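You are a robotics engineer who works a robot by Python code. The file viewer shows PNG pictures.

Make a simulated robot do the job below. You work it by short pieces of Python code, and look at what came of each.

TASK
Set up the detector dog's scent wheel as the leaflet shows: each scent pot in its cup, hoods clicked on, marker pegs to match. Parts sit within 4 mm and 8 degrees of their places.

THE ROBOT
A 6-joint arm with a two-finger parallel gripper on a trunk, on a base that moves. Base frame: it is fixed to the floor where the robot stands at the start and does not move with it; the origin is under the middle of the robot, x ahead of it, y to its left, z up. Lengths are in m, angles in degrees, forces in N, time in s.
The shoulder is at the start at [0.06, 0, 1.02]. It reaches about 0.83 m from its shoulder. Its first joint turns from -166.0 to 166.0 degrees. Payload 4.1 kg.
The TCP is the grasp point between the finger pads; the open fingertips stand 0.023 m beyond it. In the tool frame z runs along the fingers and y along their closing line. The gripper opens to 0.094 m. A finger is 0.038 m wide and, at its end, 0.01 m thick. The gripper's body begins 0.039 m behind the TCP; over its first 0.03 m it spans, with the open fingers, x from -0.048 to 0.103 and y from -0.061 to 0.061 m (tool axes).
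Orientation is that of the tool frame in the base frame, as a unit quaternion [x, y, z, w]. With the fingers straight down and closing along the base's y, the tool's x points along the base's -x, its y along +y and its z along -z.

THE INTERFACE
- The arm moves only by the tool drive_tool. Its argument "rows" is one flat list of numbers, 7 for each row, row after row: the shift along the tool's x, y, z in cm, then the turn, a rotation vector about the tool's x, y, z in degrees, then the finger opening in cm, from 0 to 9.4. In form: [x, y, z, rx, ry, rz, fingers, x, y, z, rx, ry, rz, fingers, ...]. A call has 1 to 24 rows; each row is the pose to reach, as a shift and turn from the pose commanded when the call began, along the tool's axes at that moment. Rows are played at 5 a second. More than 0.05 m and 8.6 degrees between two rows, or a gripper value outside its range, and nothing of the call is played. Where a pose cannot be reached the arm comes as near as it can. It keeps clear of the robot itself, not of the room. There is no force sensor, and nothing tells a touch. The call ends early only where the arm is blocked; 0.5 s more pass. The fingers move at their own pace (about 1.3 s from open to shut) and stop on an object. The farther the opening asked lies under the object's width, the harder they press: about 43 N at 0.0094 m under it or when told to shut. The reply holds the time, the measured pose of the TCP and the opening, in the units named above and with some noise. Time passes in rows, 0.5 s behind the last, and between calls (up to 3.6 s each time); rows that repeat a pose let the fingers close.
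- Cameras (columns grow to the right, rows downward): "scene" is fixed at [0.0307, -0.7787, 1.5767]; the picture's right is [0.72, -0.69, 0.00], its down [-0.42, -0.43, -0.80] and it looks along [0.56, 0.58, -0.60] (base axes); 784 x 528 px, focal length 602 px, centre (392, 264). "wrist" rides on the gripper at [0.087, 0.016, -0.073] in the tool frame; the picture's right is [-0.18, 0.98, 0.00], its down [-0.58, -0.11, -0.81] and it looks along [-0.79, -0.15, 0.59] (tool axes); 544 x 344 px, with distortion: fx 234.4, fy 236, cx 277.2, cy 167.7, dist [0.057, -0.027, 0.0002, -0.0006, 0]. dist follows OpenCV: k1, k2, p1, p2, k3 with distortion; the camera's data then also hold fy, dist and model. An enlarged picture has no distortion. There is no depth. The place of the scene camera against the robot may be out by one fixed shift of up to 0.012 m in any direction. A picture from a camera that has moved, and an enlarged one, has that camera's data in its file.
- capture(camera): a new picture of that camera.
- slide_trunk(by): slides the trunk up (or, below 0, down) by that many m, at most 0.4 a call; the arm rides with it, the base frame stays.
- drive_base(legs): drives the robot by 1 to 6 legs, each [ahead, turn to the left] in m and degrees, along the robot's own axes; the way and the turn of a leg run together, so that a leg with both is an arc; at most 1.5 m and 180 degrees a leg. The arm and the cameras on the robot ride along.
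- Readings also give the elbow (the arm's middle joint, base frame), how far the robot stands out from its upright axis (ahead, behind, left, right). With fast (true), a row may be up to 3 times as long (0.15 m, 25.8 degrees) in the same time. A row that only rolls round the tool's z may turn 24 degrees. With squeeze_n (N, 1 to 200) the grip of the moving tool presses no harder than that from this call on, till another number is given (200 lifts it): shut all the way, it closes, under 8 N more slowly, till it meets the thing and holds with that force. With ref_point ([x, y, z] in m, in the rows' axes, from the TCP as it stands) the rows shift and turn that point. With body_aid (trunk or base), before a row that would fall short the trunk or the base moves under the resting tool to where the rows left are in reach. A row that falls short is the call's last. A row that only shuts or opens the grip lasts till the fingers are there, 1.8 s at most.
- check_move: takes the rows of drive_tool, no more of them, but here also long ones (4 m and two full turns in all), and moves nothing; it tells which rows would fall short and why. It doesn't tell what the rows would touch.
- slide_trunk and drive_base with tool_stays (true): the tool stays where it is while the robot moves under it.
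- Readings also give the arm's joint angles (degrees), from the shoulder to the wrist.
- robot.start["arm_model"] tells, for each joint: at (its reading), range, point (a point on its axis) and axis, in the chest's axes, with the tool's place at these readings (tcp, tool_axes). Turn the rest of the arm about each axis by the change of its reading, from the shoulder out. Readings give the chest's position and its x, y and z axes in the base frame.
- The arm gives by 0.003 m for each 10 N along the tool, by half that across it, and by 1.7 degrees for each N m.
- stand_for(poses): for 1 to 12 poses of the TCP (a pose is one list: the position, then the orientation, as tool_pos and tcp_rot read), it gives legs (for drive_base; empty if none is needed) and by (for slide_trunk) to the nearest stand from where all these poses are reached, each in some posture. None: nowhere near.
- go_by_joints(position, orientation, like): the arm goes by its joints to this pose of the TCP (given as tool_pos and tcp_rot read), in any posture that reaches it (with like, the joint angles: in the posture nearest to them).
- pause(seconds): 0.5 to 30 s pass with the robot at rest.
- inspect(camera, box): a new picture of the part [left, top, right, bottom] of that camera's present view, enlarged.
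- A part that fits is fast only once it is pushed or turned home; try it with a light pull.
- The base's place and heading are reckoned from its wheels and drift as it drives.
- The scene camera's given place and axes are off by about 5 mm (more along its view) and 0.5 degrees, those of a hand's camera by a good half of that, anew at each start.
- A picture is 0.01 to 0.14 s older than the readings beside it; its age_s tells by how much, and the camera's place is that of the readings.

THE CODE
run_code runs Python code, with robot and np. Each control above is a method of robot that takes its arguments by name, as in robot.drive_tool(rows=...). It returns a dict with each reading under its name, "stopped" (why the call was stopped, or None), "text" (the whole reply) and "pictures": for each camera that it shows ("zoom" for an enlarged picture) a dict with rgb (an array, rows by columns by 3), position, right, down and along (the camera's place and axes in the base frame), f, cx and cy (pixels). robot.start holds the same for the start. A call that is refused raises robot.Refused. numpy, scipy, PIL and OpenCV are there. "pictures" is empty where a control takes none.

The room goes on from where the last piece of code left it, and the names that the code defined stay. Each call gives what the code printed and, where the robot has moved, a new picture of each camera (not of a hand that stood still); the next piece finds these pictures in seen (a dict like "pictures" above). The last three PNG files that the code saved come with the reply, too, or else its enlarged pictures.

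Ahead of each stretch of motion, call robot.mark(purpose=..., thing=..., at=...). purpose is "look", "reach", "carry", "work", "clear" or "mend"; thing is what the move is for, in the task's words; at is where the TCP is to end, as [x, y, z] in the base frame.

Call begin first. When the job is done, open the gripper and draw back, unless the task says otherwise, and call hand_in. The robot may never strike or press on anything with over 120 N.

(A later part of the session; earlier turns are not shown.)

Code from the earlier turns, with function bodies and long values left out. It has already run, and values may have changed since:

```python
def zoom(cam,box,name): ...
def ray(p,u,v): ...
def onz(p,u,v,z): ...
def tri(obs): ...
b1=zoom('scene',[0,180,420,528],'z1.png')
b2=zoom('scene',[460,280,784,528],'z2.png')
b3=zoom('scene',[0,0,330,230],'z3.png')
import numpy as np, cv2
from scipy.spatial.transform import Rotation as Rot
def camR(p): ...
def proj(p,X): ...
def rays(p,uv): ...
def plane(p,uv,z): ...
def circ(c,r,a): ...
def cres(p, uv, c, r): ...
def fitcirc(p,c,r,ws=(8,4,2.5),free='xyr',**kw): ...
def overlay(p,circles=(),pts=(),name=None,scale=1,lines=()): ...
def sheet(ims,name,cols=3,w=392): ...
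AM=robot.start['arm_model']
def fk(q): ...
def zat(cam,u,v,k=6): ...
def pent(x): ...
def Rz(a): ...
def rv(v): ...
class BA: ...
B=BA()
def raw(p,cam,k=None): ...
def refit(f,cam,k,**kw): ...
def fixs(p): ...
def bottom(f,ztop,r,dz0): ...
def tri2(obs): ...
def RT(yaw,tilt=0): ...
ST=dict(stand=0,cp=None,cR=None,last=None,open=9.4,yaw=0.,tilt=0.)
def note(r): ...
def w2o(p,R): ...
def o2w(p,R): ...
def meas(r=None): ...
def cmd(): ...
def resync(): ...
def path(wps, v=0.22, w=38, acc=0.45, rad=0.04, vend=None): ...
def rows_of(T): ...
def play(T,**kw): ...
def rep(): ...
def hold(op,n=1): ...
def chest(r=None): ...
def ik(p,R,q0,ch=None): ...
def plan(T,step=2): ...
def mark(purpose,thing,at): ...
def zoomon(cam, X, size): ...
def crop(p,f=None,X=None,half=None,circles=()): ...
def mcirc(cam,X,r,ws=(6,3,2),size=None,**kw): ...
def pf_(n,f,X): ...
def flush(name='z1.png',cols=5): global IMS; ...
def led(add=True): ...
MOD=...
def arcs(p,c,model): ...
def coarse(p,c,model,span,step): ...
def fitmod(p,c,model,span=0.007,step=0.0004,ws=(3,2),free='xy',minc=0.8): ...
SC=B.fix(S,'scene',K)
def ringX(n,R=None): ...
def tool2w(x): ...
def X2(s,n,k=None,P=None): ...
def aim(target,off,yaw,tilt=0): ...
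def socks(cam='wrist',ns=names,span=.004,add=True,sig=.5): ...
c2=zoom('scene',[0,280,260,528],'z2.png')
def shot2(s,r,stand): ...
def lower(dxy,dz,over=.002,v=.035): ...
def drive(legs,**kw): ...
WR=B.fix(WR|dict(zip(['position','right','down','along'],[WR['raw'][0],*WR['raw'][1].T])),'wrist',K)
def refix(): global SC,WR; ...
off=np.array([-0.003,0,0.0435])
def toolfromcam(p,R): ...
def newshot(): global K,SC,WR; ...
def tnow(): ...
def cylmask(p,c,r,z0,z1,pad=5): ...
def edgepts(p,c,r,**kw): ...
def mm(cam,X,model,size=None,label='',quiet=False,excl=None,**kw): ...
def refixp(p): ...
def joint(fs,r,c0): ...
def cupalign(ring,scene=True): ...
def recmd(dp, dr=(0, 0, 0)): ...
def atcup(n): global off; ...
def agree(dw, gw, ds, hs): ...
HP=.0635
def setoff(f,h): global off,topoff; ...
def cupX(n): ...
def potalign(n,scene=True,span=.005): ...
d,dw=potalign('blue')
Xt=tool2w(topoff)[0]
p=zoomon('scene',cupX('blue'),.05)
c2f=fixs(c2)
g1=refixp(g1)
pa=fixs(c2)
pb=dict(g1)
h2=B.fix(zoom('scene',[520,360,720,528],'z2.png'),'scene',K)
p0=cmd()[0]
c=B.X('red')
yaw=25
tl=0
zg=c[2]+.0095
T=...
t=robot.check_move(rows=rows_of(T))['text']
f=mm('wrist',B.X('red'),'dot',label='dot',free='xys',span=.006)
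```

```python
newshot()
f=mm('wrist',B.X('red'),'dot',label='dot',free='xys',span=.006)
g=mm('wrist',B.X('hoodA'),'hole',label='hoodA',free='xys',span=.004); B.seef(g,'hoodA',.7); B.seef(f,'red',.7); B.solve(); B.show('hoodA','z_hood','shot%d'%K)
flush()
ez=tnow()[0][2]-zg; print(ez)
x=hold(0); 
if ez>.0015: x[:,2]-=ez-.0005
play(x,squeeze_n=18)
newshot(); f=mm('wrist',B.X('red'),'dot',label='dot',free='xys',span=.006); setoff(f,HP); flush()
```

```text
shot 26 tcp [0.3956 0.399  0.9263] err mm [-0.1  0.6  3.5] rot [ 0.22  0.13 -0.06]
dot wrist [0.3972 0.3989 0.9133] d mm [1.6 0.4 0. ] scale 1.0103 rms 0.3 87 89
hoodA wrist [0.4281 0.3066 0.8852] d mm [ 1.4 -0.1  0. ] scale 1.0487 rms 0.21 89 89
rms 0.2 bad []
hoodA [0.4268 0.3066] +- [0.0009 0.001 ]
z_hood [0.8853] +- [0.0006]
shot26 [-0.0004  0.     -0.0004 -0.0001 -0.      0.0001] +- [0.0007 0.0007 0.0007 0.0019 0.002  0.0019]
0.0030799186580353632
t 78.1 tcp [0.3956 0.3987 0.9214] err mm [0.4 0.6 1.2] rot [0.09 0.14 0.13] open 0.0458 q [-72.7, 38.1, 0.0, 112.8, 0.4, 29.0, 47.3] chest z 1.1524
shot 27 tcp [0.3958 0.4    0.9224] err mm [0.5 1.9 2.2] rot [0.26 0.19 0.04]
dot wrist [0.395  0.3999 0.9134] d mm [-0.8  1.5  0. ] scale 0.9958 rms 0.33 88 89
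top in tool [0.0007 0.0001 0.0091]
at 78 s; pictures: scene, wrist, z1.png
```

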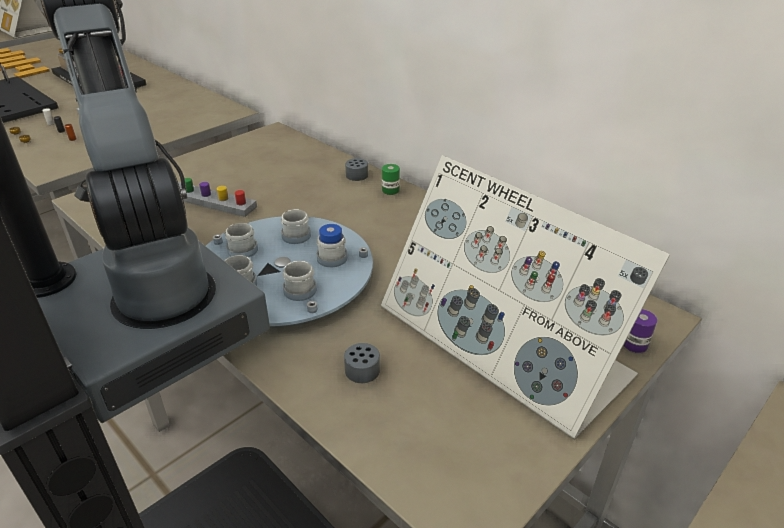

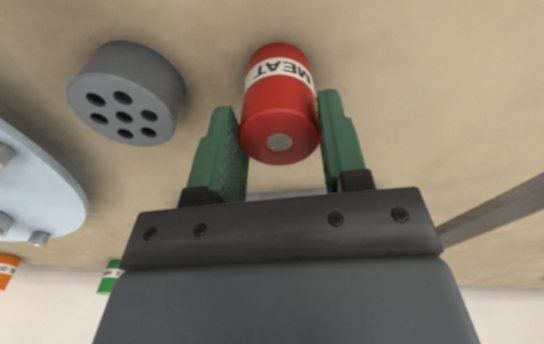

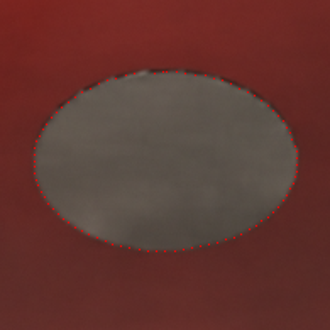

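```python
def simlegs(legs,x0):
    x=np.array(x0,float); out=[x.copy()]
    for a,t in legs:
        for i in range(30):
            h=np.radians(x[2]+t/60); x+=[a/30*np.cos(h),a/30*np.sin(h),t/30]; out.append(x.copy())
    return np.array(out)
def basew():
    b=ST['last']['robot x, y, heading']; p,R=o2w([b[0],b[1],0],Rz(np.radians(b[2]))); return np.array([p[0],p[1],np.degrees(np.arctan2(R[1,0],R[0,0]))])
legs=[[-0.08,60],[-0.165,0],[-0.08,-60]]
b0=basew(); P=simlegs(legs,b0); print(b0,P[-1])
yaw=5; end=aim(cupX('red')-[0,0,.045],off,yaw,0)
mark('carry','red scent pot',end)
pre=np.r_[end[:2]-P[-1,:2]+b0[:2],1.05]; print(pre)
p0=cmd()[0]
play(path([(np.r_[p0[:2],1.03],25,0,0),(pre,yaw,0,0)],rad=0.06,v=.2))
r=drive(legs)
newshot()
```

```text
[ 0.2136 -0.0027  0.1702] [-0.0005 -0.2226  0.1702]
[0.7191 0.1889 1.05  ]
t 81.8 tcp [0.7203 0.188  1.0509] err mm [ 1.2 -0.9  0.9] rot [0.09 0.46 0.21] open 0.0435 q [-22.6, 31.6, 0.0, 95.1, 0.4, 53.7, 17.4] chest z 1.1524
{'t': 88.6, 'stopped': None, 'robot x, y, heading': [-0.0032, -0.2257, -1.0], 'tool_pos': [0.5069, -0.044, 1.0504], 'chest position': [-0.0023, -0.2232, 1.1523]}
t 88.6 tcp [ 0.5049 -0.0439  1.0504] err mm [0.8 0.5 0.4] rot [-0.01  0.23  0.3 ] open 0.0435 q [-22.7, 31.4, 0.0, 95.4, 0.3, 53.3, 17.6] chest z 1.1523
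shot 28 tcp [ 0.5035 -0.0428  1.0509] err mm [-0.5  1.6  0.9] rot [0.15 0.25 0.36]
at 89 s; pictures: scene, wrist
```

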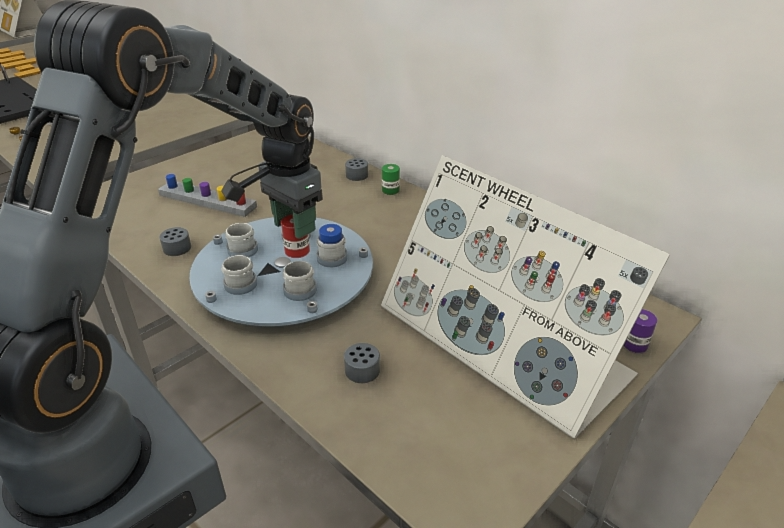

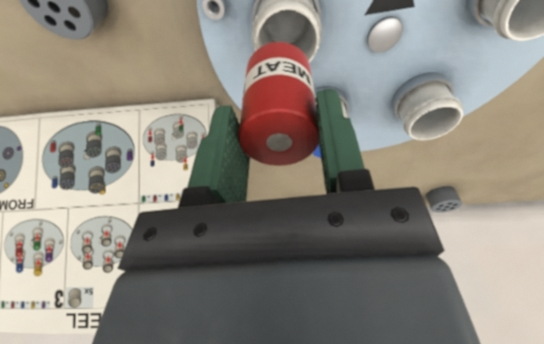

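```python
_X2=BA.X
def X3(s,n,k=None,P=None):
    if n.startswith('cupin_'): return _X2(s,'ring_'+n[6:],k,P)+[0,0,.036]
    return _X2(s,n,k,P)
BA.X=X3
led(); B.solve(); refix()
socks(ns=['red'],span=.012)
B.solve(); refix()
f=mm('wrist',cupX('yellow'),'cup',label='Ycup',free='xys',span=.01); B.seef(f,'cupin_yellow',1.5)
f=mm('wrist',B.X('hoodB'),[(0,.0048,0,359),(0,.028,100,260)],label='hoodB',span=.02,step=.0008)
f=mm('wrist',f['c'],'hole',label='hoodB',free='xys',span=.002); B.seef(f,'hoodB',.7)
B.solve(); refix(); B.show('stand2','shot%d'%K,'hoodB'); print(basew(),tnow()[0]); flush()
```

```text
led off px [-10.9  -6. ] area 33
rms 0.2 bad []
red wrist [ 0.4861 -0.0916  0.8993] d mm [-0.3 -0.3  0. ] scale 1.0001 rms 0.16 63 63
   not used
rms 0.2 bad []
Ycup wrist [0.6101 0.1224 0.9353] d mm [ 0.  -0.1  0. ] scale 1.0112 rms 0.32 75 77
hoodB wrist [0.9253 0.2899 0.8853] d mm [-0.2  0.4  0. ] scale 1.0 rms 0.32 128 129
hoodB wrist [0.9254 0.29   0.8853] d mm [0.1 0.  0. ] scale 0.9898 rms 0.12 89 89
rms 0.19 bad []
stand2 [-0.0022  0.0047  0.0014] +- [0.0014 0.0014 0.0028]
shot28 [ 0.      0.     -0.      0.0001  0.0002 -0.    ] +- [0.0009 0.0009 0.0007 0.0015 0.0015 0.002 ]
hoodB [0.9255 0.2897] +- [0.0014 0.0014]
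[-0.005  -0.2218 -0.9216] [ 0.5035 -0.0382  1.0508]
at 89 s; pictures: z1.png
```

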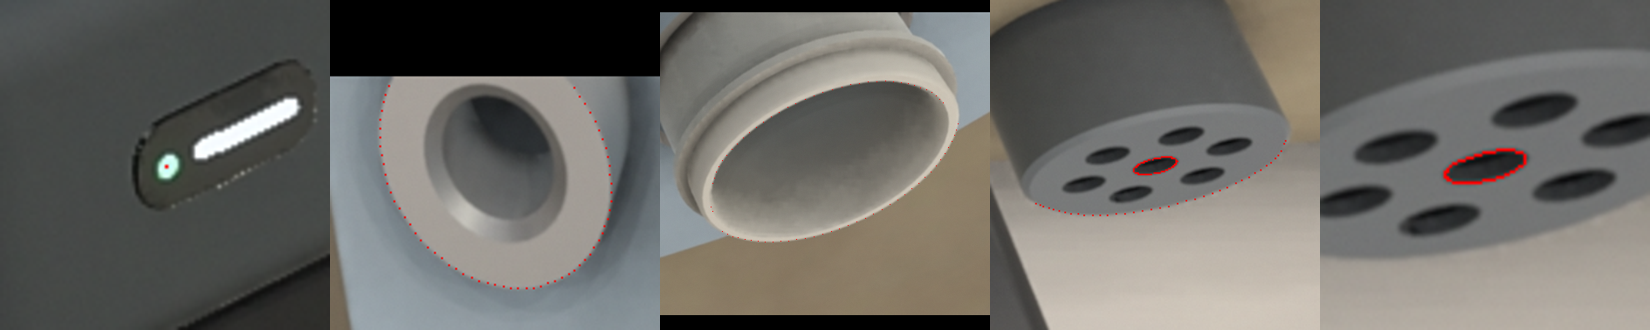

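```python
def syncyaw():
    p,R=cmd(); x=R[:,1]; ST['yaw']=float(np.degrees(np.arctan2(-x[0],x[1])))
syncyaw(); recmd([0,1,.6]); yaw=ST['yaw']
end=aim(cupX('red')-[0,0,.045],off,yaw,0)
play(path([(end+[0,0,.068],yaw,0,0),(end+[0,0,.055],yaw,0,0)],v=.08,rad=.01))
d,dw=potalign('red')
```

```text
t 89.8 tcp [ 0.5055 -0.0315  1.0177] err mm [ 0.6 -0.4 -0.1] rot [0.22 0.24 0.3 ] open 0.0435 q [-23.4, 35.2, 0.0, 95.4, 0.3, 49.5, 18.3] chest z 1.1523
shot 29 tcp [ 0.506  -0.0301  1.0185] err mm [1.  1.  0.7] rot [0.15 0.24 0.33]
dot wrist [ 0.5054 -0.0301  1.0095] d mm [0.2 0.  0. ] scale 1.0 rms 0.43 89 89
foot wrist [ 0.5051 -0.0301  0.9472] d mm [-0.4  0.   0. ] scale 1.0 rms 0.24 30 30
cup wrist [ 0.5057 -0.0308  0.9353] d mm [1.4 0.3 0. ] scale 1.0 rms 0.51 75 75
wrist says move [  0.6  -0.7 -11.9]
foot scene [ 0.5038 -0.0308  0.9472] d mm [ 0.1 -0.4  0. ] scale 1.0 rms 0.45 42 42
scene says move [  0.5  -0.3 -11.9]
e mm -0.2 wrist [  0.5  -0.7 -11.7] scene [  0.3  -0.6 -11.7]
at 90 s; pictures: scene, wrist, z1.png
```

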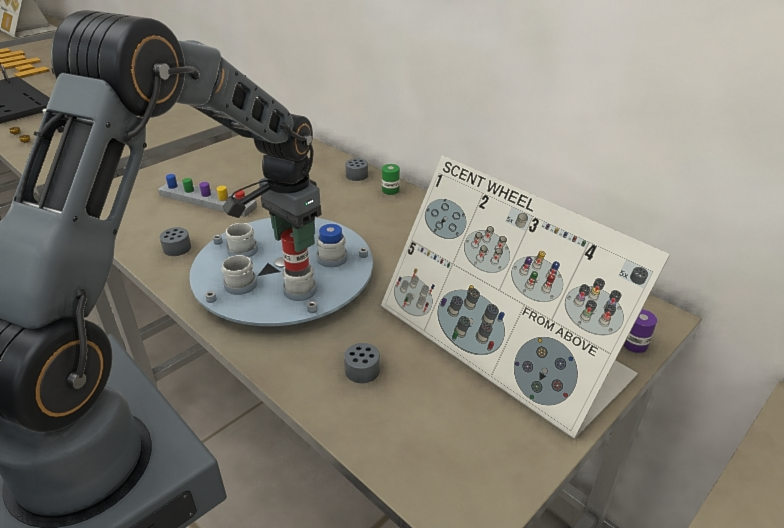

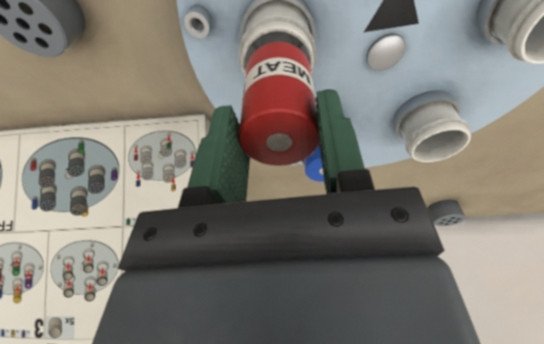

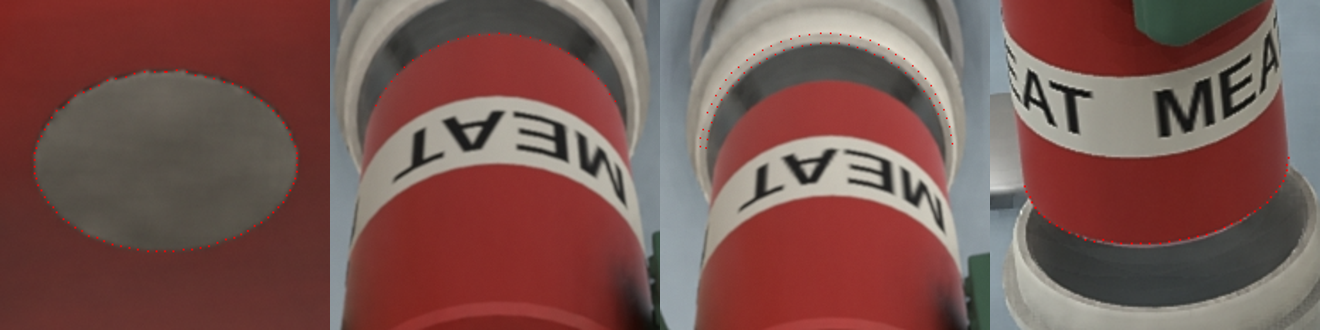

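```python
lower(d,d[2]+.0012-.045,over=.001,v=.06)
newshot()
Xt=tool2w(topoff)[0]; f=mm('wrist',Xt,'dot',free='xys',label='dot',span=.004); flush()
assert abs(f['c'][2]-.9538)<.0025
h2=refixp(h2)
for uv in [(365,228),(287,478),(468,110),(322,505)]:
    d_=rays(h2,uv)[0]; o=h2['position']; print(uv,[ (o+d_*(x-o[0])/d_[0]).round(3).tolist() for x in (.93,.96)])
p0=cmd()[0]
mark('clear','red scent pot',p0+[0,0,.05]); play(hold(6.6))
legs=[[0.395,2]]
b0=basew(); P=simlegs(legs,b0); print(b0,P[-1])
c=B.X('green'); zg=c[2]+.0095
rel=Rz(-np.radians(P[-1,2]))@np.r_[c[:2]-P[-1,:2],0]; pre=np.r_[(Rz(np.radians(b0[2]))@rel)[:2]+b0[:2],1.02]; print(pre)
mark('reach','green scent pot',np.r_[c[:2],zg])
play(path([(np.r_[p0[:2],1.025],None,0,6.6),(pre,25,0,6.6)],rad=.04))
```

```text
t 91.4 tcp [ 0.5054 -0.0299  0.9628] err mm [0.1 1.8 1.4] rot [0.11 0.23 0.3 ] open 0.0435 q [-23.5, 41.5, 0.0, 96.0, 0.3, 42.7, 18.4] chest z 1.1523
shot 30 tcp [ 0.5052 -0.031   0.9622] err mm [-0.1  0.7  0.8] rot [0.19 0.11 0.3 ]
dot wrist [ 0.5047 -0.031   0.9532] d mm [0.2 0.  0. ] scale 0.9967 rms 0.36 88 89
(365, 228) [[0.93, -0.511, 0.539], [0.96, -0.503, 0.505]]
(287, 478) [[0.93, -0.516, 0.244], [0.96, -0.507, 0.2]]
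(468, 110) [[0.93, -0.547, 0.686], [0.96, -0.539, 0.657]]
(322, 505) [[0.93, -0.546, 0.244], [0.96, -0.539, 0.2]]
t 92.4 tcp [ 0.504  -0.0313  0.9622] err mm [-1.3  0.4  0.8] rot [0.11 0.23 0.3 ] open 0.0661 q [-23.5, 41.6, 0.0, 96.0, 0.3, 42.6, 18.4] chest z 1.1523
[-0.0049 -0.2218 -0.9216] [ 0.3901 -0.2212  1.0784]
[0.5507 0.151  1.02  ]
t 94.7 tcp [0.5497 0.1526 1.0204] err mm [-1.   1.6  0.4] rot [0.04 0.36 0.48] open 0.0661 q [-37.7, 60.6, 0.0, 48.6, 0.2, 71.0, 11.4] chest z 1.1523
at 95 s; pictures: scene, wrist, z1.png
```

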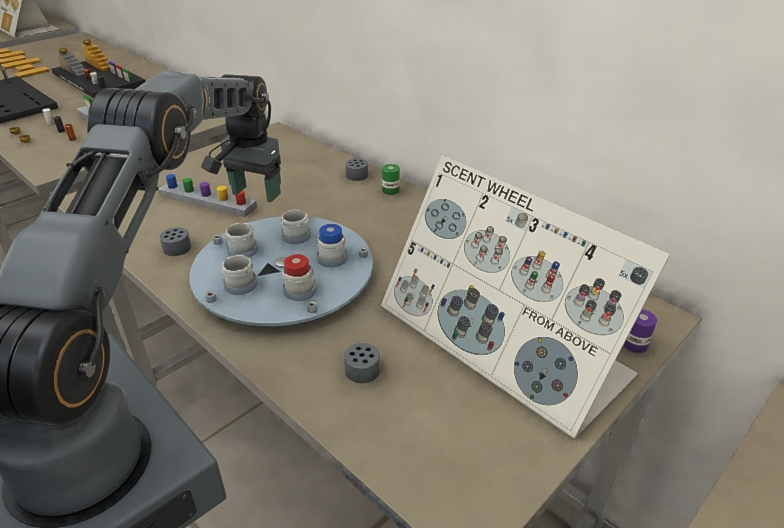

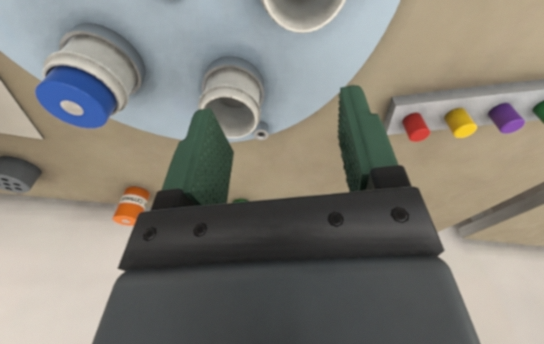

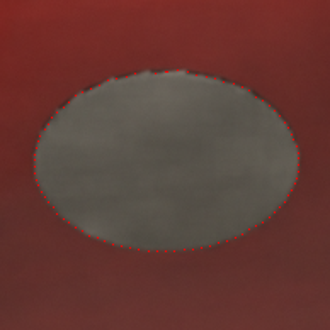

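```python
newshot()
MOD['pegtop']=[(0,.0092,0,359)]
pegS=dict(blue=(170.7,176.7),green=(187.3,180.3),purple=(204,184.2),yellow=(221.3,188),red=(239.3,192.2))
pegW=dict(red=(418,134),yellow=(464,130),purple=(511,126))
for n in pegW: print(n,tri2([(SC,pegS[n]),(WR,pegW[n])]))
pz=zoomon('scene',plane(SC,pegS['purple'],.895)[0],.1); overlay(pz,name='z2.png')
print('orange',plane(WR,(125,221),.9135))
# arm model overlay on the start picture
ch=(np.array(robot.start['chest position']),np.eye(3)); pts=fk(robot.start['joint angles'])[2]+ch[0]
pb=fixs(b3); ax=(pts[5]-pts[4])/np.linalg.norm(pts[5]-pts[4]); sd=np.array(AM['axis'][5]); up=np.cross(ax,sd); up*=np.sign(up[2])
L=[[pts[5]-ax*.3+sd*a+up*b,pts[5]+sd*a+up*b] for a in (-.03,.03) for b in (-.035,.035)]
aa=np.linspace(0,6.283,30); L+=[[pts[5]+sd*s_+.04*(np.cos(t)*ax+np.sin(t)*up) for t in aa] for s_ in (-.04,)]
overlay(pb,lines=L,name='z3.png',scale=1.5)
```

```text
shot 31 tcp [0.5505 0.1527 1.0207] err mm [-0.2  1.8  0.7] rot [0.04 0.34 0.48]
red (array([0.6086, 0.3344, 0.9051]), [0.0002, 0.0002])
yellow (array([0.589 , 0.3775, 0.9065]), [0.0012, 0.0012])
purple (array([0.5827, 0.4501, 0.889 ]), [0.0015, 0.0015])
orange [[ 0.9317 -0.0394  0.9135]]
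at 95 s; pictures: z2.png, z3.png
```

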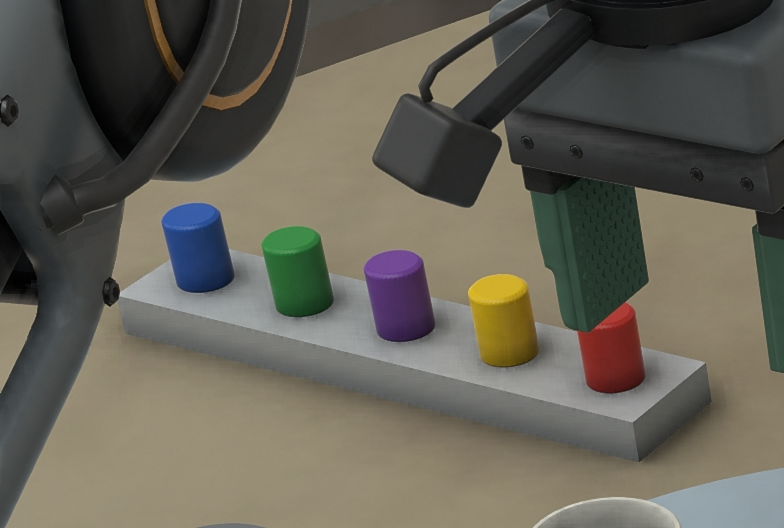

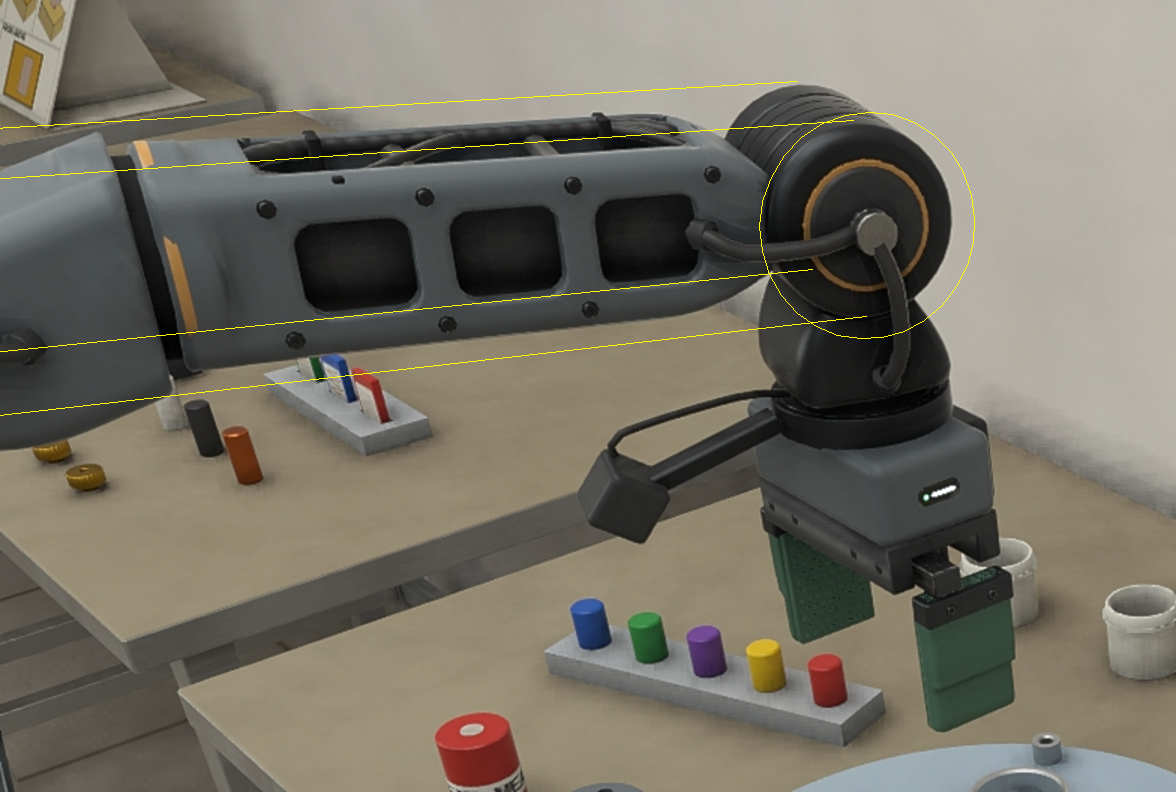

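```python
from scipy.spatial import cKDTree
def grid(*rs): return np.array(np.meshgrid(*rs)).reshape(len(rs),-1).T
u=grid(np.linspace(0,1,75),np.linspace(-.557,-.137,105))
LEAF=np.c_[.609+u[:,0]*.146,u[:,1],.853+u[:,0]*.262]
u=grid(np.linspace(0,1,30),np.linspace(0,1,30)); rib=np.c_[(.609+u[:,0]*.14)*(1-u[:,1])+.79*u[:,1],(.853+u[:,0]*.25)*(1-u[:,1])+.853*u[:,1]]
LEAF=np.vstack([LEAF]+[np.c_[rib[:,0],np.full(len(rib),y),rib[:,1]] for y in (-.225,-.476)]); LT=cKDTree(LEAF)
def box(x,y,z,s=.012): return grid(*[np.linspace(a,b,max(2,int((b-a)/s)+1)) for a,b in (x,y,z)])
HAND=np.vstack([box((-.028,.028),(-.061,.061),(-.095,-.039)),box((-.048,-.02),(-.04,.04),(-.10,-.055)),box((.07,.108),(0,.035),(-.095,-.052)),box((.02,.08),(0,.03),(-.105,-.07)),box((-.019,.019),(-.056,.056),(-.04,.023)),box((-.034,.034),(-.034,.034),(-.15,-.09))])
def fkT(q):
    T=np.eye(4); Ts=[]
    for i in range(7):
        ax=np.array(AM['axis'][i]); pt=np.array(AM['point'][i])
        if np.linalg.norm(ax)>0.5:
            R=Rot.from_rotvec(ax/np.linalg.norm(ax)*np.radians(q[i]-AM['at'][i])).as_matrix(); M=np.eye(4);M[:3,:3]=R;M[:3,3]=pt-R@pt;T=T@M
        Ts.append(T.copy())
    return Ts
_ax=np.array(AM['axis'][4]);_sd=np.array(AM['axis'][5]);_up=np.cross(_ax,_sd)
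FORE=np.array(AM['point'][5])+np.vstack([box((-.22,0),(-.03,.03),(-.035,.035)),box((-.035,.035),(-.05,.05),(-.035,.035)),box((-.38,-.22),(-.055,.055),(-.045,.08))])@np.array([_ax,_sd,_up if _up[2]<0 else -_up])
def clear(T,ch=None,q0=None,step=1,quiet=False):
    ch=ch or chest(); q=q0 if q0 is not None else ST['last']['joint angles']; worst=[9,9]
    for i,x in enumerate(T):
        R=RT(x[3],x[4]); q,e,pts=ik(x[:3],R,q,ch); M=fkT(q)[4]
        F=(FORE@M[:3,:3].T+M[:3,3])@ch[1].T+ch[0]; Hn=HAND@R.T+x[:3]
        a,b=LT.query(F)[0].min(),LT.query(Hn)[0].min(); worst=[min(worst[0],a),min(worst[1],b)]
        if not quiet and (i%step==0 or i==len(T)-1 or e>1): print(i,x[:5].round(3),q.round(0),'e',round(e,1),'fore %.3f hand %.3f xmax %.3f'%(a,b,max(F[:,0].max(),Hn[:,0].max())))
    print('least clearance',np.round(worst,3)); return q
for bx in (.38,.39):
    chC=(np.array([bx,-.221,1.1523]),Rz(np.radians(1)))
    for n,z,yw,tl_ in [('purple',.923,-90,0),('purple',.923,-70,-8),('yellow',.923,-90,0),('hoodD',.885,-90,0),('hoodE',.885,-90,0),('hoodB',.885,45,20)]:
        print(n,end=' '); clear([np.r_[B.X(n)[:2],z,yw,tl_,7]],chC,q0=[20,40,0,90,0,50,40])
```

```text
purple 0 [  0.861  -0.521   0.923 -90.      0.   ] [37. 50.  0. 87. -0. 43. 54.] e 0.0 fore 0.031 hand 0.032 xmax 0.930
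least clearance [0.031 0.032]
purple 0 [  0.861  -0.521   0.923 -70.     -8.   ] [38. 54.  0. 81.  5. 52. 29.] e 0.0 fore 0.033 hand 0.048 xmax 0.939
least clearance [0.033 0.048]
yellow 0 [  0.865  -0.345   0.923 -90.      0.   ] [ 17.  41.   0. 107.  -0.  33.  74.] e 0.0 fore 0.045 hand 0.087 xmax 0.926
least clearance [0.045 0.087]
hoodD 0 [  0.893  -0.215   0.885 -90.      0.   ] [  0.  48.   0. 103.  -0.  30.  91.] e 0.0 fore 0.059 hand 0.048 xmax 0.954
least clearance [0.059 0.048]
hoodE 0 [  0.95   -0.336   0.885 -90.      0.   ] [14. 56.  0. 84. -0. 40. 77.] e 0.0 fore 0.064 hand 0.137 xmax 1.011
least clearance [0.064 0.137]
hoodB 0 [ 0.925  0.29   0.885 45.    20.   ] [-46.  88.   0.  21.  -1.  51.   2.] e 0.0 fore 0.101 hand 0.365 xmax 0.983
least clearance [0.101 0.365]
purple 0 [  0.861  -0.521   0.923 -90.      0.   ] [37. 49.  0. 90. -0. 41. 54.] e 0.0 fore 0.033 hand 0.032 xmax 0.930
least clearance [0.033 0.032]
purple 0 [  0.861  -0.521   0.923 -70.     -8.   ] [39. 52.  0. 83.  5. 51. 29.] e 0.0 fore 0.035 hand 0.048 xmax 0.939
least clearance [0.035 0.048]
yellow 0 [  0.865  -0.345   0.923 -90.      0.   ] [ 18.  40.   0. 109.  -0.  31.  73.] e 0.0 fore 0.047 hand 0.087 xmax 0.926
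least clearance [0.047 0.087]
hoodD 0 [  0.893  -0.215   0.885 -90.      0.   ] [  0.  46.   0. 105.  -0.  28.  91.] e 0.0 fore 0.061 hand 0.048 xmax 0.954
least clearance [0.061 0.048]
hoodE 0 [  0.95   -0.336   0.885 -90.      0.   ] [14. 55.  0. 87. -0. 38. 77.] e 0.0 fore 0.070 hand 0.137 xmax 1.011
least clearance [0.07  0.137]
hoodB 0 [ 0.925  0.29   0.885 45.    20.   ] [-46.  83.   0.  31.  -1.  46.   3.] e 0.0 fore 0.108 hand 0.365 xmax 0.983
least clearance [0.108 0.365]
at 95 s; pictures: none, as the robot has not moved
```

```python
r=drive([[0.39,2]])
newshot(); led()
B.solve(); refix()
f=mm('wrist',B.X('green'),'dot',label='green',free='xys',span=.008)
g=mm('wrist',B.X('hoodB'),'hole',label='hoodB',free='xys',span=.004)
flush()
```

```text
{'t': 103.0, 'stopped': 'stopped in leg 1: the robot was blocked; the commanded pose is now the measured one', 'robot x, y, heading': [0.3028, -0.2242, 1.1], 'tool_pos': [0.846, 0.1641, 1.0212], 'chest position': [0.3013, -0.223, 1.1532]}
t: 103.0
tool_pos: [0.846, 0.1641, 1.0212]
tcp_rot: [-0.234, 0.972, 0.001, -0.003]
opening: 0.0661
joint angles: [-37.6, 60.6, 0.0, 48.7, 0.2, 71.0, 11.4]
elbow: [0.584, -0.0437, 1.2743]
trunk travel left (down, up): [-0.583, 0.007]
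robot x, y, heading: [0.3028, -0.2242, 1.1]
stands out: [0.603, 0.257, 0.434, 0.268]
chest position: [0.3013, -0.223, 1.1532]
chest axes: [[0.9999, 0.0161, 0.0001], [-0.0161, 0.9999, -0.0002], [-0.0001, 0.0002, 1.0]]
stopped in leg 1: the robot was blocked; the commanded pose is now the measured one
t 103.0 tcp [0.8436 0.1692 1.0212] err mm [ 1.1 -3.8  1.2] rot [0.03 0.36 0.05] open 0.0661 q [-37.6, 60.6, 0.0, 48.7, 0.2, 71.0, 11.4] chest z 1.1532
shot 32 tcp [0.8431 0.1703 1.0216] err mm [ 0.6 -2.7  1.6] rot [ 0.17  0.29 -0.02]
led off px [-2.3  5.8] area 9
rms 0.19 bad []
green wrist [0.933  0.1684 0.9134] d mm [ 0.7 -2.2  0. ] scale 1.0043 rms 0.14 89 89
hoodB wrist [0.9286 0.2858 0.8853] d mm [ 3.1 -3.9  0. ] scale 0.9768 rms 0.54 42 57
at 103 s; pictures: scene, wrist, z1.png
```

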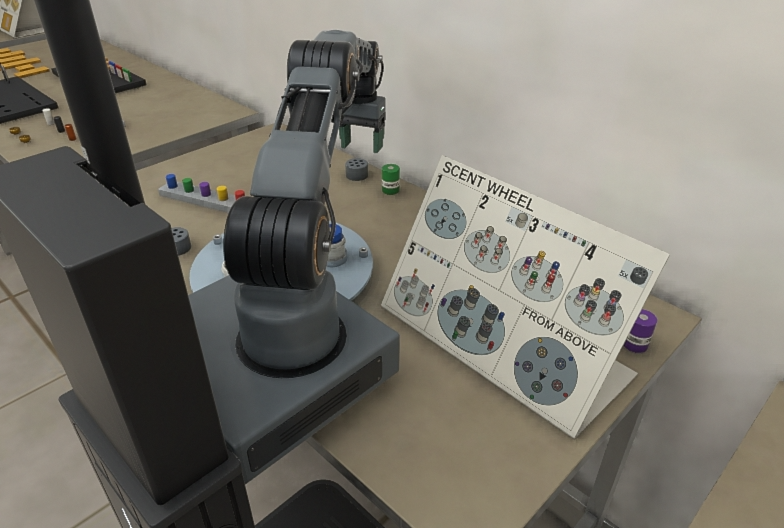

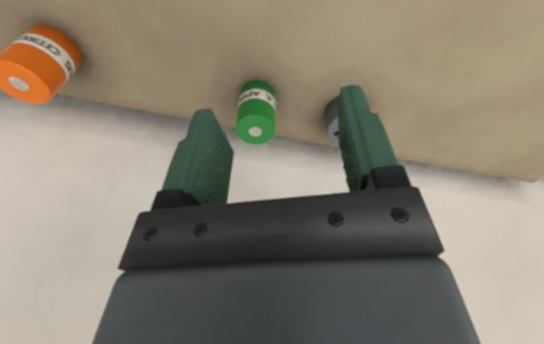

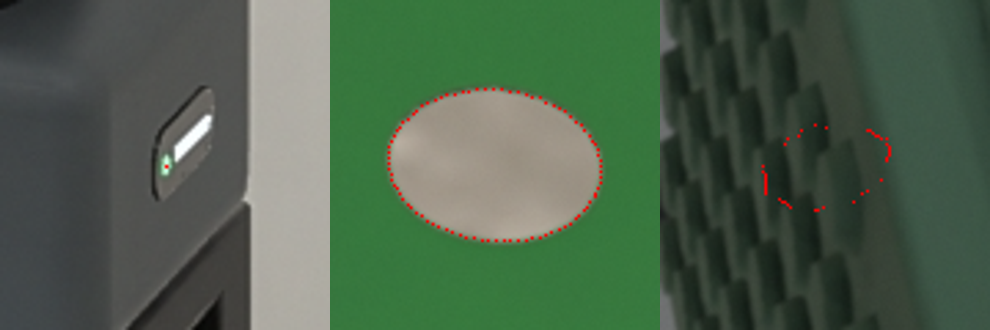

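```python
B.obs=[o for o in B.obs if not(o['shot']==K and o['n']=='T:led')]
B.seef(f,'green',.7); B.lm('orange',[.9317,-.0394,.9135],'z_pot'); B.solve(); refix()
i1=B.fix(zoom('scene',[200,380,420,528],'z2.png'),'scene',K)
i2=B.fix(zoom('scene',[290,220,460,400],'z3.png'),'scene',K)
mm('scene',B.X('sock_blue'),'sock',label='blue socket',span=.006,size=.015)
mm('scene',cupX('blue')+[0,0,.0185],'dot',label='blue in cup',span=.003)
flush()
print(basew())
```

```text
rms 0.19 bad []
blue socket scene [ 0.6647 -0.0284  0.8993] d mm [-0.  -0.1  0. ] scale 1.0 rms 0.26 87 89
blue in cup scene [0.6164 0.0061 0.9538] d mm [ 3.4 -1.2  0. ] scale 1.0 rms 0.7 40 58
[ 0.2962 -0.221   1.177 ]
at 103 s; pictures: z2.png, z3.png, z1.png
```

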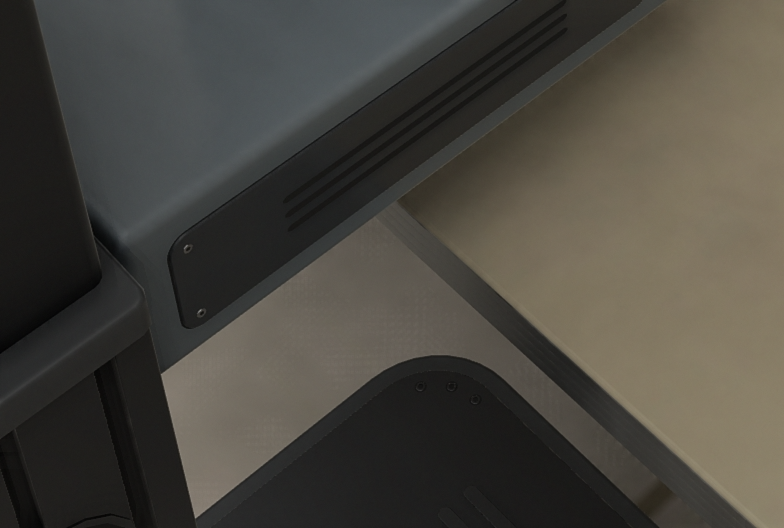

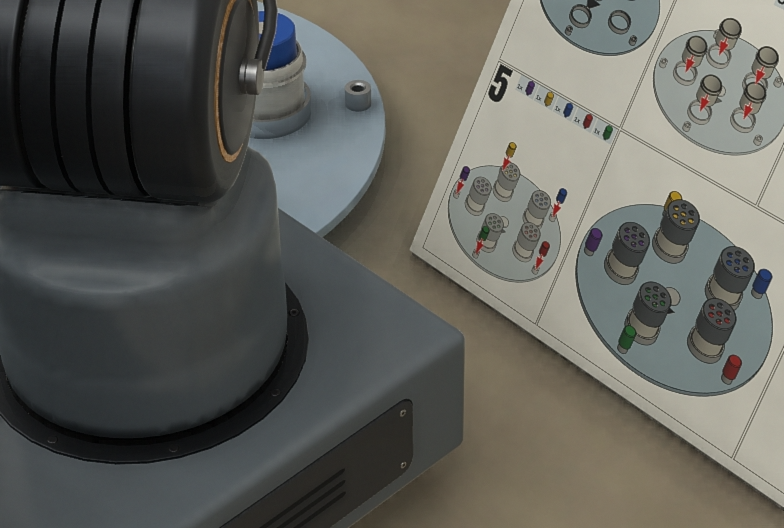

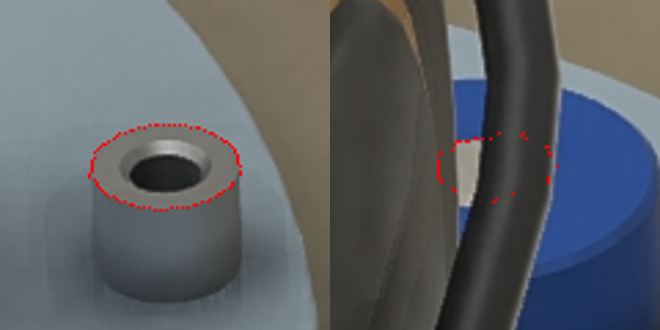

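```python
resync(); syncyaw()
ch=chest(); print(ch[0])
def cl1(x,ch,q0):
    R=RT(x[3],x[4]); q,e,pts=ik(x[:3],R,q0,ch); M=fkT(q)[4]
    F=(FORE@M[:3,:3].T+M[:3,3])@ch[1].T+ch[0]; Hn=HAND@R.T+x[:3]
    return q,e,LT.query(F)[0].min(),LT.query(Hn)[0].min(),max(F[:,0].max(),Hn[:,0].max())
for n,z in [('purple',.925),('yellow',.923),('hoodD',.885),('hoodE',.885)]:
    res=[]
    for yw in range(-150,100,30):
        for tl_ in (-20,-10,0,10,20):
            q,e,a,b,xm=cl1(np.r_[B.X(n)[:2],z,yw,tl_],ch,[25,55,0,70,0,50,-yw*.7])
            if e<.5: res.append((round(min(a,b),3),yw,tl_,round(a,3),round(b,3),round(xm,3),q.round(0).tolist()))
    res.sort(reverse=True); print(n)
    for x in res[:6]+[x for x in res if x[2]==0][:2]: print('  ',x)
```

```text
[ 0.2947 -0.2198  1.1532]
purple
   (np.float64(0.027), 60, -20, np.float64(0.027), np.float64(0.035), np.float64(0.949), [26.0, 64.0, 0.0, 61.0, -24.0, 59.0, -72.0])
   (np.float64(0.027), -120, 20, np.float64(0.027), np.float64(0.035), np.float64(0.958), [26.0, 64.0, 0.0, 61.0, -24.0, 59.0, 108.0])
   (np.float64(0.026), 60, -10, np.float64(0.026), np.float64(0.035), np.float64(0.94), [29.0, 63.0, 0.0, 63.0, -12.0, 56.0, -81.0])
   (np.float64(0.026), 30, -10, np.float64(0.026), np.float64(0.033), np.float64(0.952), [29.0, 66.0, 0.0, 56.0, -9.0, 64.0, -54.0])
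   (np.float64(0.026), -120, 10, np.float64(0.026), np.float64(0.035), np.float64(0.953), [29.0, 63.0, 0.0, 63.0, -12.0, 56.0, 99.0])
   (np.float64(0.026), -150, 10, np.float64(0.026), np.float64(0.033), np.float64(0.985), [29.0, 66.0, 0.0, 56.0, -9.0, 64.0, 126.0])
   (np.float64(0.015), 90, 0, np.float64(0.015), np.float64(0.033), np.float64(0.928), [32.0, 62.0, 0.0, 63.0, 0.0, 55.0, -121.0])
   (np.float64(0.015), 60, 0, np.float64(0.015), np.float64(0.035), np.float64(0.928), [32.0, 62.0, 0.0, 63.0, 0.0, 55.0, -91.0])
yellow
   (np.float64(0.048), 0, -20, np.float64(0.048), np.float64(0.068), np.float64(0.983), [13.0, 63.0, 0.0, 64.0, -4.0, 73.0, -10.0])
   (np.float64(0.047), 30, -10, np.float64(0.047), np.float64(0.052), np.float64(0.947), [13.0, 55.0, 0.0, 78.0, -8.0, 55.0, -37.0])
   (np.float64(0.047), 30, -20, np.float64(0.047), np.float64(0.061), np.float64(0.968), [11.0, 60.0, 0.0, 69.0, -14.0, 67.0, -32.0])
   (np.float64(0.047), -150, 20, np.float64(0.047), np.float64(0.09), np.float64(0.999), [11.0, 60.0, 0.0, 69.0, -14.0, 67.0, 148.0])
   (np.float64(0.047), -150, 10, np.float64(0.047), np.float64(0.09), np.float64(0.989), [13.0, 55.0, 0.0, 78.0, -8.0, 55.0, 143.0])
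   (np.float64(0.045), 0, -10, np.float64(0.045), np.float64(0.057), np.float64(0.955), [14.0, 57.0, 0.0, 75.0, -3.0, 58.0, -12.0])
   (np.float64(0.031), 90, 0, np.float64(0.031), np.float64(0.064), np.float64(0.926), [15.0, 52.0, 0.0, 85.0, 0.0, 44.0, -104.0])
   (np.float64(0.031), 60, 0, np.float64(0.031), np.float64(0.053), np.float64(0.932), [15.0, 52.0, 0.0, 85.0, 0.0, 44.0, -74.0])
hoodD
   (np.float64(0.034), -30, -10, np.float64(0.034), np.float64(0.063), np.float64(0.974), [2.0, 63.0, 0.0, 70.0, 6.0, 56.0, 25.0])
   (np.float64(0.034), -150, 10, np.float64(0.034), np.float64(0.07), np.float64(1.017), [-1.0, 63.0, 0.0, 70.0, -6.0, 56.0, 155.0])
   (np.float64(0.031), 90, 0, np.float64(0.031), np.float64(0.048), np.float64(0.954), [1.0, 58.0, 0.0, 79.0, 0.0, 42.0, -90.0])
   (np.float64(0.031), 60, 0, np.float64(0.031), np.float64(0.05), np.float64(0.96), [1.0, 58.0, 0.0, 79.0, 0.0, 42.0, -60.0])
   (np.float64(0.031), -30, 0, np.float64(0.031), np.float64(0.066), np.float64(0.955), [1.0, 58.0, 0.0, 79.0, 0.0, 42.0, 30.0])
   (np.float64(0.031), -60, 0, np.float64(0.031), np.float64(0.046), np.float64(0.96), [1.0, 58.0, 0.0, 79.0, 0.0, 42.0, 60.0])
   (np.float64(0.031), 90, 0, np.float64(0.031), np.float64(0.048), np.float64(0.954), [1.0, 58.0, 0.0, 79.0, 0.0, 42.0, -90.0])
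   (np.float64(0.031), 60, 0, np.float64(0.031), np.float64(0.05), np.float64(0.96), [1.0, 58.0, 0.0, 79.0, 0.0, 42.0, -60.0])
hoodE
   (np.float64(0.033), -30, 10, np.float64(0.033), np.float64(0.086), np.float64(1.003), [11.0, 65.0, 0.0, 65.0, -5.0, 40.0, 24.0])
   (np.float64(0.033), -60, 10, np.float64(0.033), np.float64(0.112), np.float64(1.013), [10.0, 67.0, 0.0, 62.0, -11.0, 45.0, 58.0])
   (np.float64(0.027), 0, 10, np.float64(0.027), np.float64(0.093), np.float64(0.988), [13.0, 65.0, 0.0, 66.0, 3.0, 39.0, -14.0])
   (np.float64(0.024), 30, 10, np.float64(0.024), np.float64(0.106), np.float64(1.003), [14.0, 66.0, 0.0, 63.0, 10.0, 44.0, -50.0])
   (np.float64(0.024), -150, -10, np.float64(0.024), np.float64(0.132), np.float64(1.052), [14.0, 66.0, 0.0, 63.0, 10.0, 44.0, 130.0])
   (np.float64(0.023), 90, -10, np.float64(0.023), np.float64(0.133), np.float64(1.011), [9.0, 70.0, 0.0, 55.0, -12.0, 54.0, -91.0])
   (np.float64(0.017), 90, 0, np.float64(0.017), np.float64(0.137), np.float64(1.011), [12.0, 71.0, 0.0, 53.0, 0.0, 56.0, -101.0])
   (np.float64(0.017), 60, 0, np.float64(0.017), np.float64(0.109), np.float64(1.017), [12.0, 71.0, 0.0, 53.0, 0.0, 56.0, -71.0])
at 103 s; pictures: none, as the robot has not moved
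```

```python
for z in (0,.06,.1): print(z,plane(h2,[(212,408),(288,462),(345,505)],z).round(3).tolist())
refix(); print('far edge',plane(WR,[(100,108),(450,170),(520,181)],.85))
c=B.X('green'); yaw=25; tl=22; zg=c[2]+.012
T=path([(np.r_[c[:2]-[.02,.012],.985],yaw,tl,6.6),(np.r_[c[:2],.96],yaw,tl,6.6),(np.r_[c[:2],zg],yaw,tl,6.6)],rad=[.03,.015],v=.15,w=30,vend=(.07,.03))
q=clear(T,step=2); print(robot.check_move(rows=rows_of(T))['text'])
for yw in (-10,-30,-50):
    for z in (1.04,.966): print(yw,z,cl1(np.r_[cupX('green')[:2],z,yw,22],chest(),[-70,20,0,130,-30,30,120])[:2])
```

```text
0 [[1.108, -0.381, 0.0], [1.111, -0.46, 0.0], [1.111, -0.519, 0.0]]
0.06 [[1.067, -0.396, 0.06], [1.07, -0.472, 0.06], [1.069, -0.528, 0.06]]
0.1 [[1.04, -0.406, 0.1], [1.042, -0.48, 0.1], [1.042, -0.535, 0.1]]
far edge [[ 1.0105 -0.0216  0.85  ]
 [ 0.9941  0.5365  0.85  ]
 [ 0.9863  0.6929  0.85  ]]
0 [ 0.845  0.167  1.018 26.975  1.772] [-37.  60.   0.  49.  -0.  68.  11.] e 0.0 fore 0.153 hand 0.252 xmax 0.906
2 [ 0.879  0.163  1.001 25.971 12.051] [-36.  60.   0.  53.  -3.  55.  12.] e 0.0 fore 0.138 hand 0.247 xmax 0.929
4 [ 0.92   0.163  0.975 25.01  21.898] [-34.  65.   0.  51.  -5.  43.  13.] e 0.0 fore 0.114 hand 0.254 xmax 0.967
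6 [ 0.932  0.171  0.945 25.    22.   ] [-34.  73.   0.  41.  -5.  45.  13.] e 0.0 fore 0.103 hand 0.268 xmax 0.980
8 [ 0.932  0.171  0.925 25.    22.   ] [-34.  75.   0.  40.  -5.  43.  13.] e 0.0 fore 0.099 hand 0.272 xmax 0.980
least clearance [0.099 0.247]
every row is in reach
-10 1.04 (array([-86.1994,   6.0138,   0.    , 139.124 , -33.178 ,  42.7705, 123.396 ]), np.float64(1.53697498603606e-10))
-10 0.966 (array([-86.2003,  20.065 ,   0.    , 139.8122, -45.6811,  31.2918, 138.9451]), np.float64(1.5166093710440286e-09))
-30 1.04 (array([-84.9567,   9.2418,   0.    , 134.785 , -26.4414,  49.1413, 135.7206]), np.float64(5.359784122010558e-13))
-30 0.966 (array([-84.9582,  22.3166,   0.    , 135.4374, -33.8238,  37.23  , 145.7791]), np.float64(3.1454589675974286e-13))
-50 1.04 (array([-82.626 ,  11.9451,   0.    , 130.9866, -19.5143,  54.2552, 147.4863]), np.float64(3.192100513799822e-11))
-50 0.966 (array([-82.6277,  24.2825,   0.    , 131.6134, -23.8087,  42.1909, 153.8934]), np.float64(1.7846132902435297e-13))
at 103 s; pictures: scene, wrist
```

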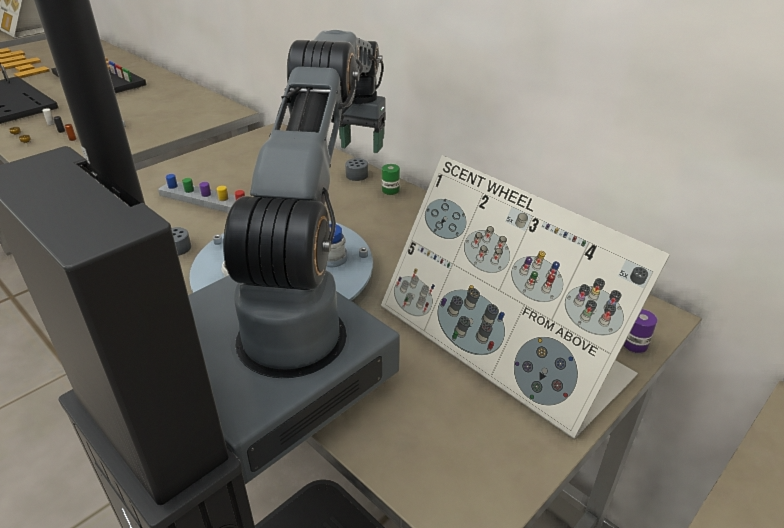

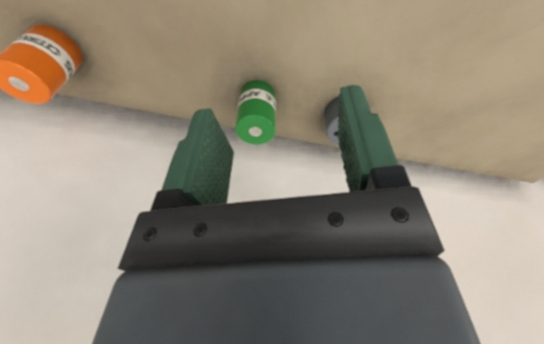

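```python
mark('reach','green scent pot',np.r_[c[:2],zg])
play(T)
newshot()
f=mm('wrist',B.X('green'),'dot',label='dot',free='xys',span=.006); setoff(f,HP); print(tnow()[0]-f['c']); flush()
```

```text
t 105.2 tcp [0.9326 0.1704 0.9256] err mm [ 0.2 -0.3  0.2] rot [ 0.11 -0.18  0.15] open 0.0661 q [-34.0, 74.6, 0.0, 40.8, -5.6, 42.9, 13.3] chest z 1.1532
shot 33 tcp [0.932  0.1714 0.9261] err mm [-0.3  0.7  0.7] rot [-0.05 -0.14  0.07]
dot wrist [0.9352 0.1711 0.9134] d mm [2.8 0.4 0. ] scale 1.0114 rms 0.29 89 89
top in tool [ 0.0023 -0.0016  0.0128]
[-0.0032  0.0003  0.0127]
at 105 s; pictures: scene, wrist, z1.png
```

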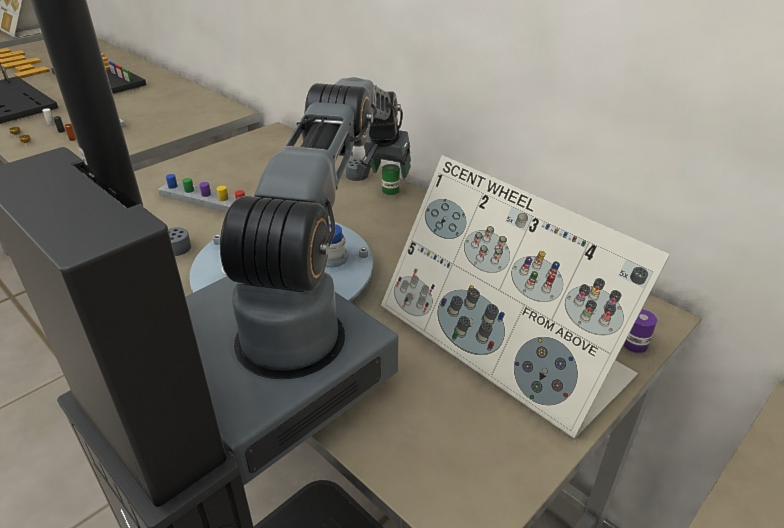

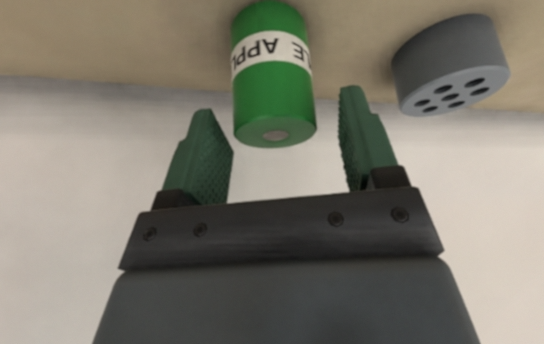

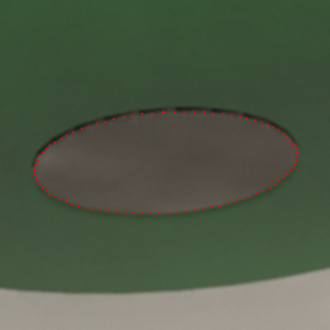

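```python
MOD['dot']=[(0,.00696,0,359)]
play(hold(0),squeeze_n=22)
newshot()
f=mm('wrist',B.X('green'),'dot',label='dot',free='xyz',span=.006); setoff(f,HP); flush()
yaw=-20; end=aim(cupX('green')-[0,0,.045],off,yaw,tl)
mark('carry','green scent pot',end)
p0=cmd()[0]
T=path([(np.r_[p0[:2],.965],25,tl,0),([.86,.16,1.05],20,tl,0),([.56,.12,1.06],None,tl,0),(np.r_[end[:2],1.06],yaw,tl,0),(end+[0,0,.055],yaw,tl,0)],rad=[.02,.08,.08,.03],v=.2,vend=(.07,.02))
clear(T,step=3); t=robot.check_move(rows=rows_of(T))['text']; print(t,len(T))
```

```text
t 106.8 tcp [0.9321 0.1706 0.9252] err mm [-0.3 -0.1 -0.2] rot [-0.03 -0.1   0.13] open 0.0433 q [-34.1, 74.5, 0.0, 41.0, -5.7, 42.8, 13.3] chest z 1.1532
shot 34 tcp [0.9316 0.1716 0.9258] err mm [-0.7  0.9  0.4] rot [-0.1  -0.14  0.07]
dot wrist [0.9327 0.172  0.9144] d mm [0.4 1.3 1. ] scale 1.0 rms 0.42 84 89
top in tool [ 0.0032 -0.0001  0.011 ]
0 [ 0.932  0.171  0.936 25.    22.   ] [-34.  74.   0.  41.  -5.  44.  13.] e 0.0 fore 0.101 hand 0.270 xmax 0.980
3 [ 0.882  0.163  1.021 21.491 22.   ] [-37.  53.   0.  64.  -9.  41.  22.] e 0.0 fore 0.157 hand 0.240 xmax 0.927
6 [ 0.775  0.149  1.053 12.271 22.   ] [-44.  35.   0.  91. -20.  36.  47.] e 0.0 fore 0.233 hand 0.215 xmax 0.813
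9 [ 0.662  0.134  1.057  1.905 22.   ] [-55.  23.   0. 110. -30.  37.  76.] e 0.0 fore 0.275 hand 0.217 xmax 0.690
12 [ 0.549  0.111  1.06  -8.528 22.   ] [-68.  14.   0. 124. -33.  42. 102.] e 0.0 fore 0.335 hand 0.229 xmax 0.584
15 [  0.446   0.067   1.057 -18.706  22.   ] [-84.   6.   0. 135. -29.  48. 125.] e 0.0 fore 0.387 hand 0.269 xmax 0.489
18 [  0.433   0.061   1.02  -20.     22.   ] [-86.  11.   0. 137. -32.  43. 133.] e 0.0 fore 0.379 hand 0.261 xmax 0.477
least clearance [0.101 0.215]
every row is in reach 19
at 107 s; pictures: scene, wrist, z1.png
```

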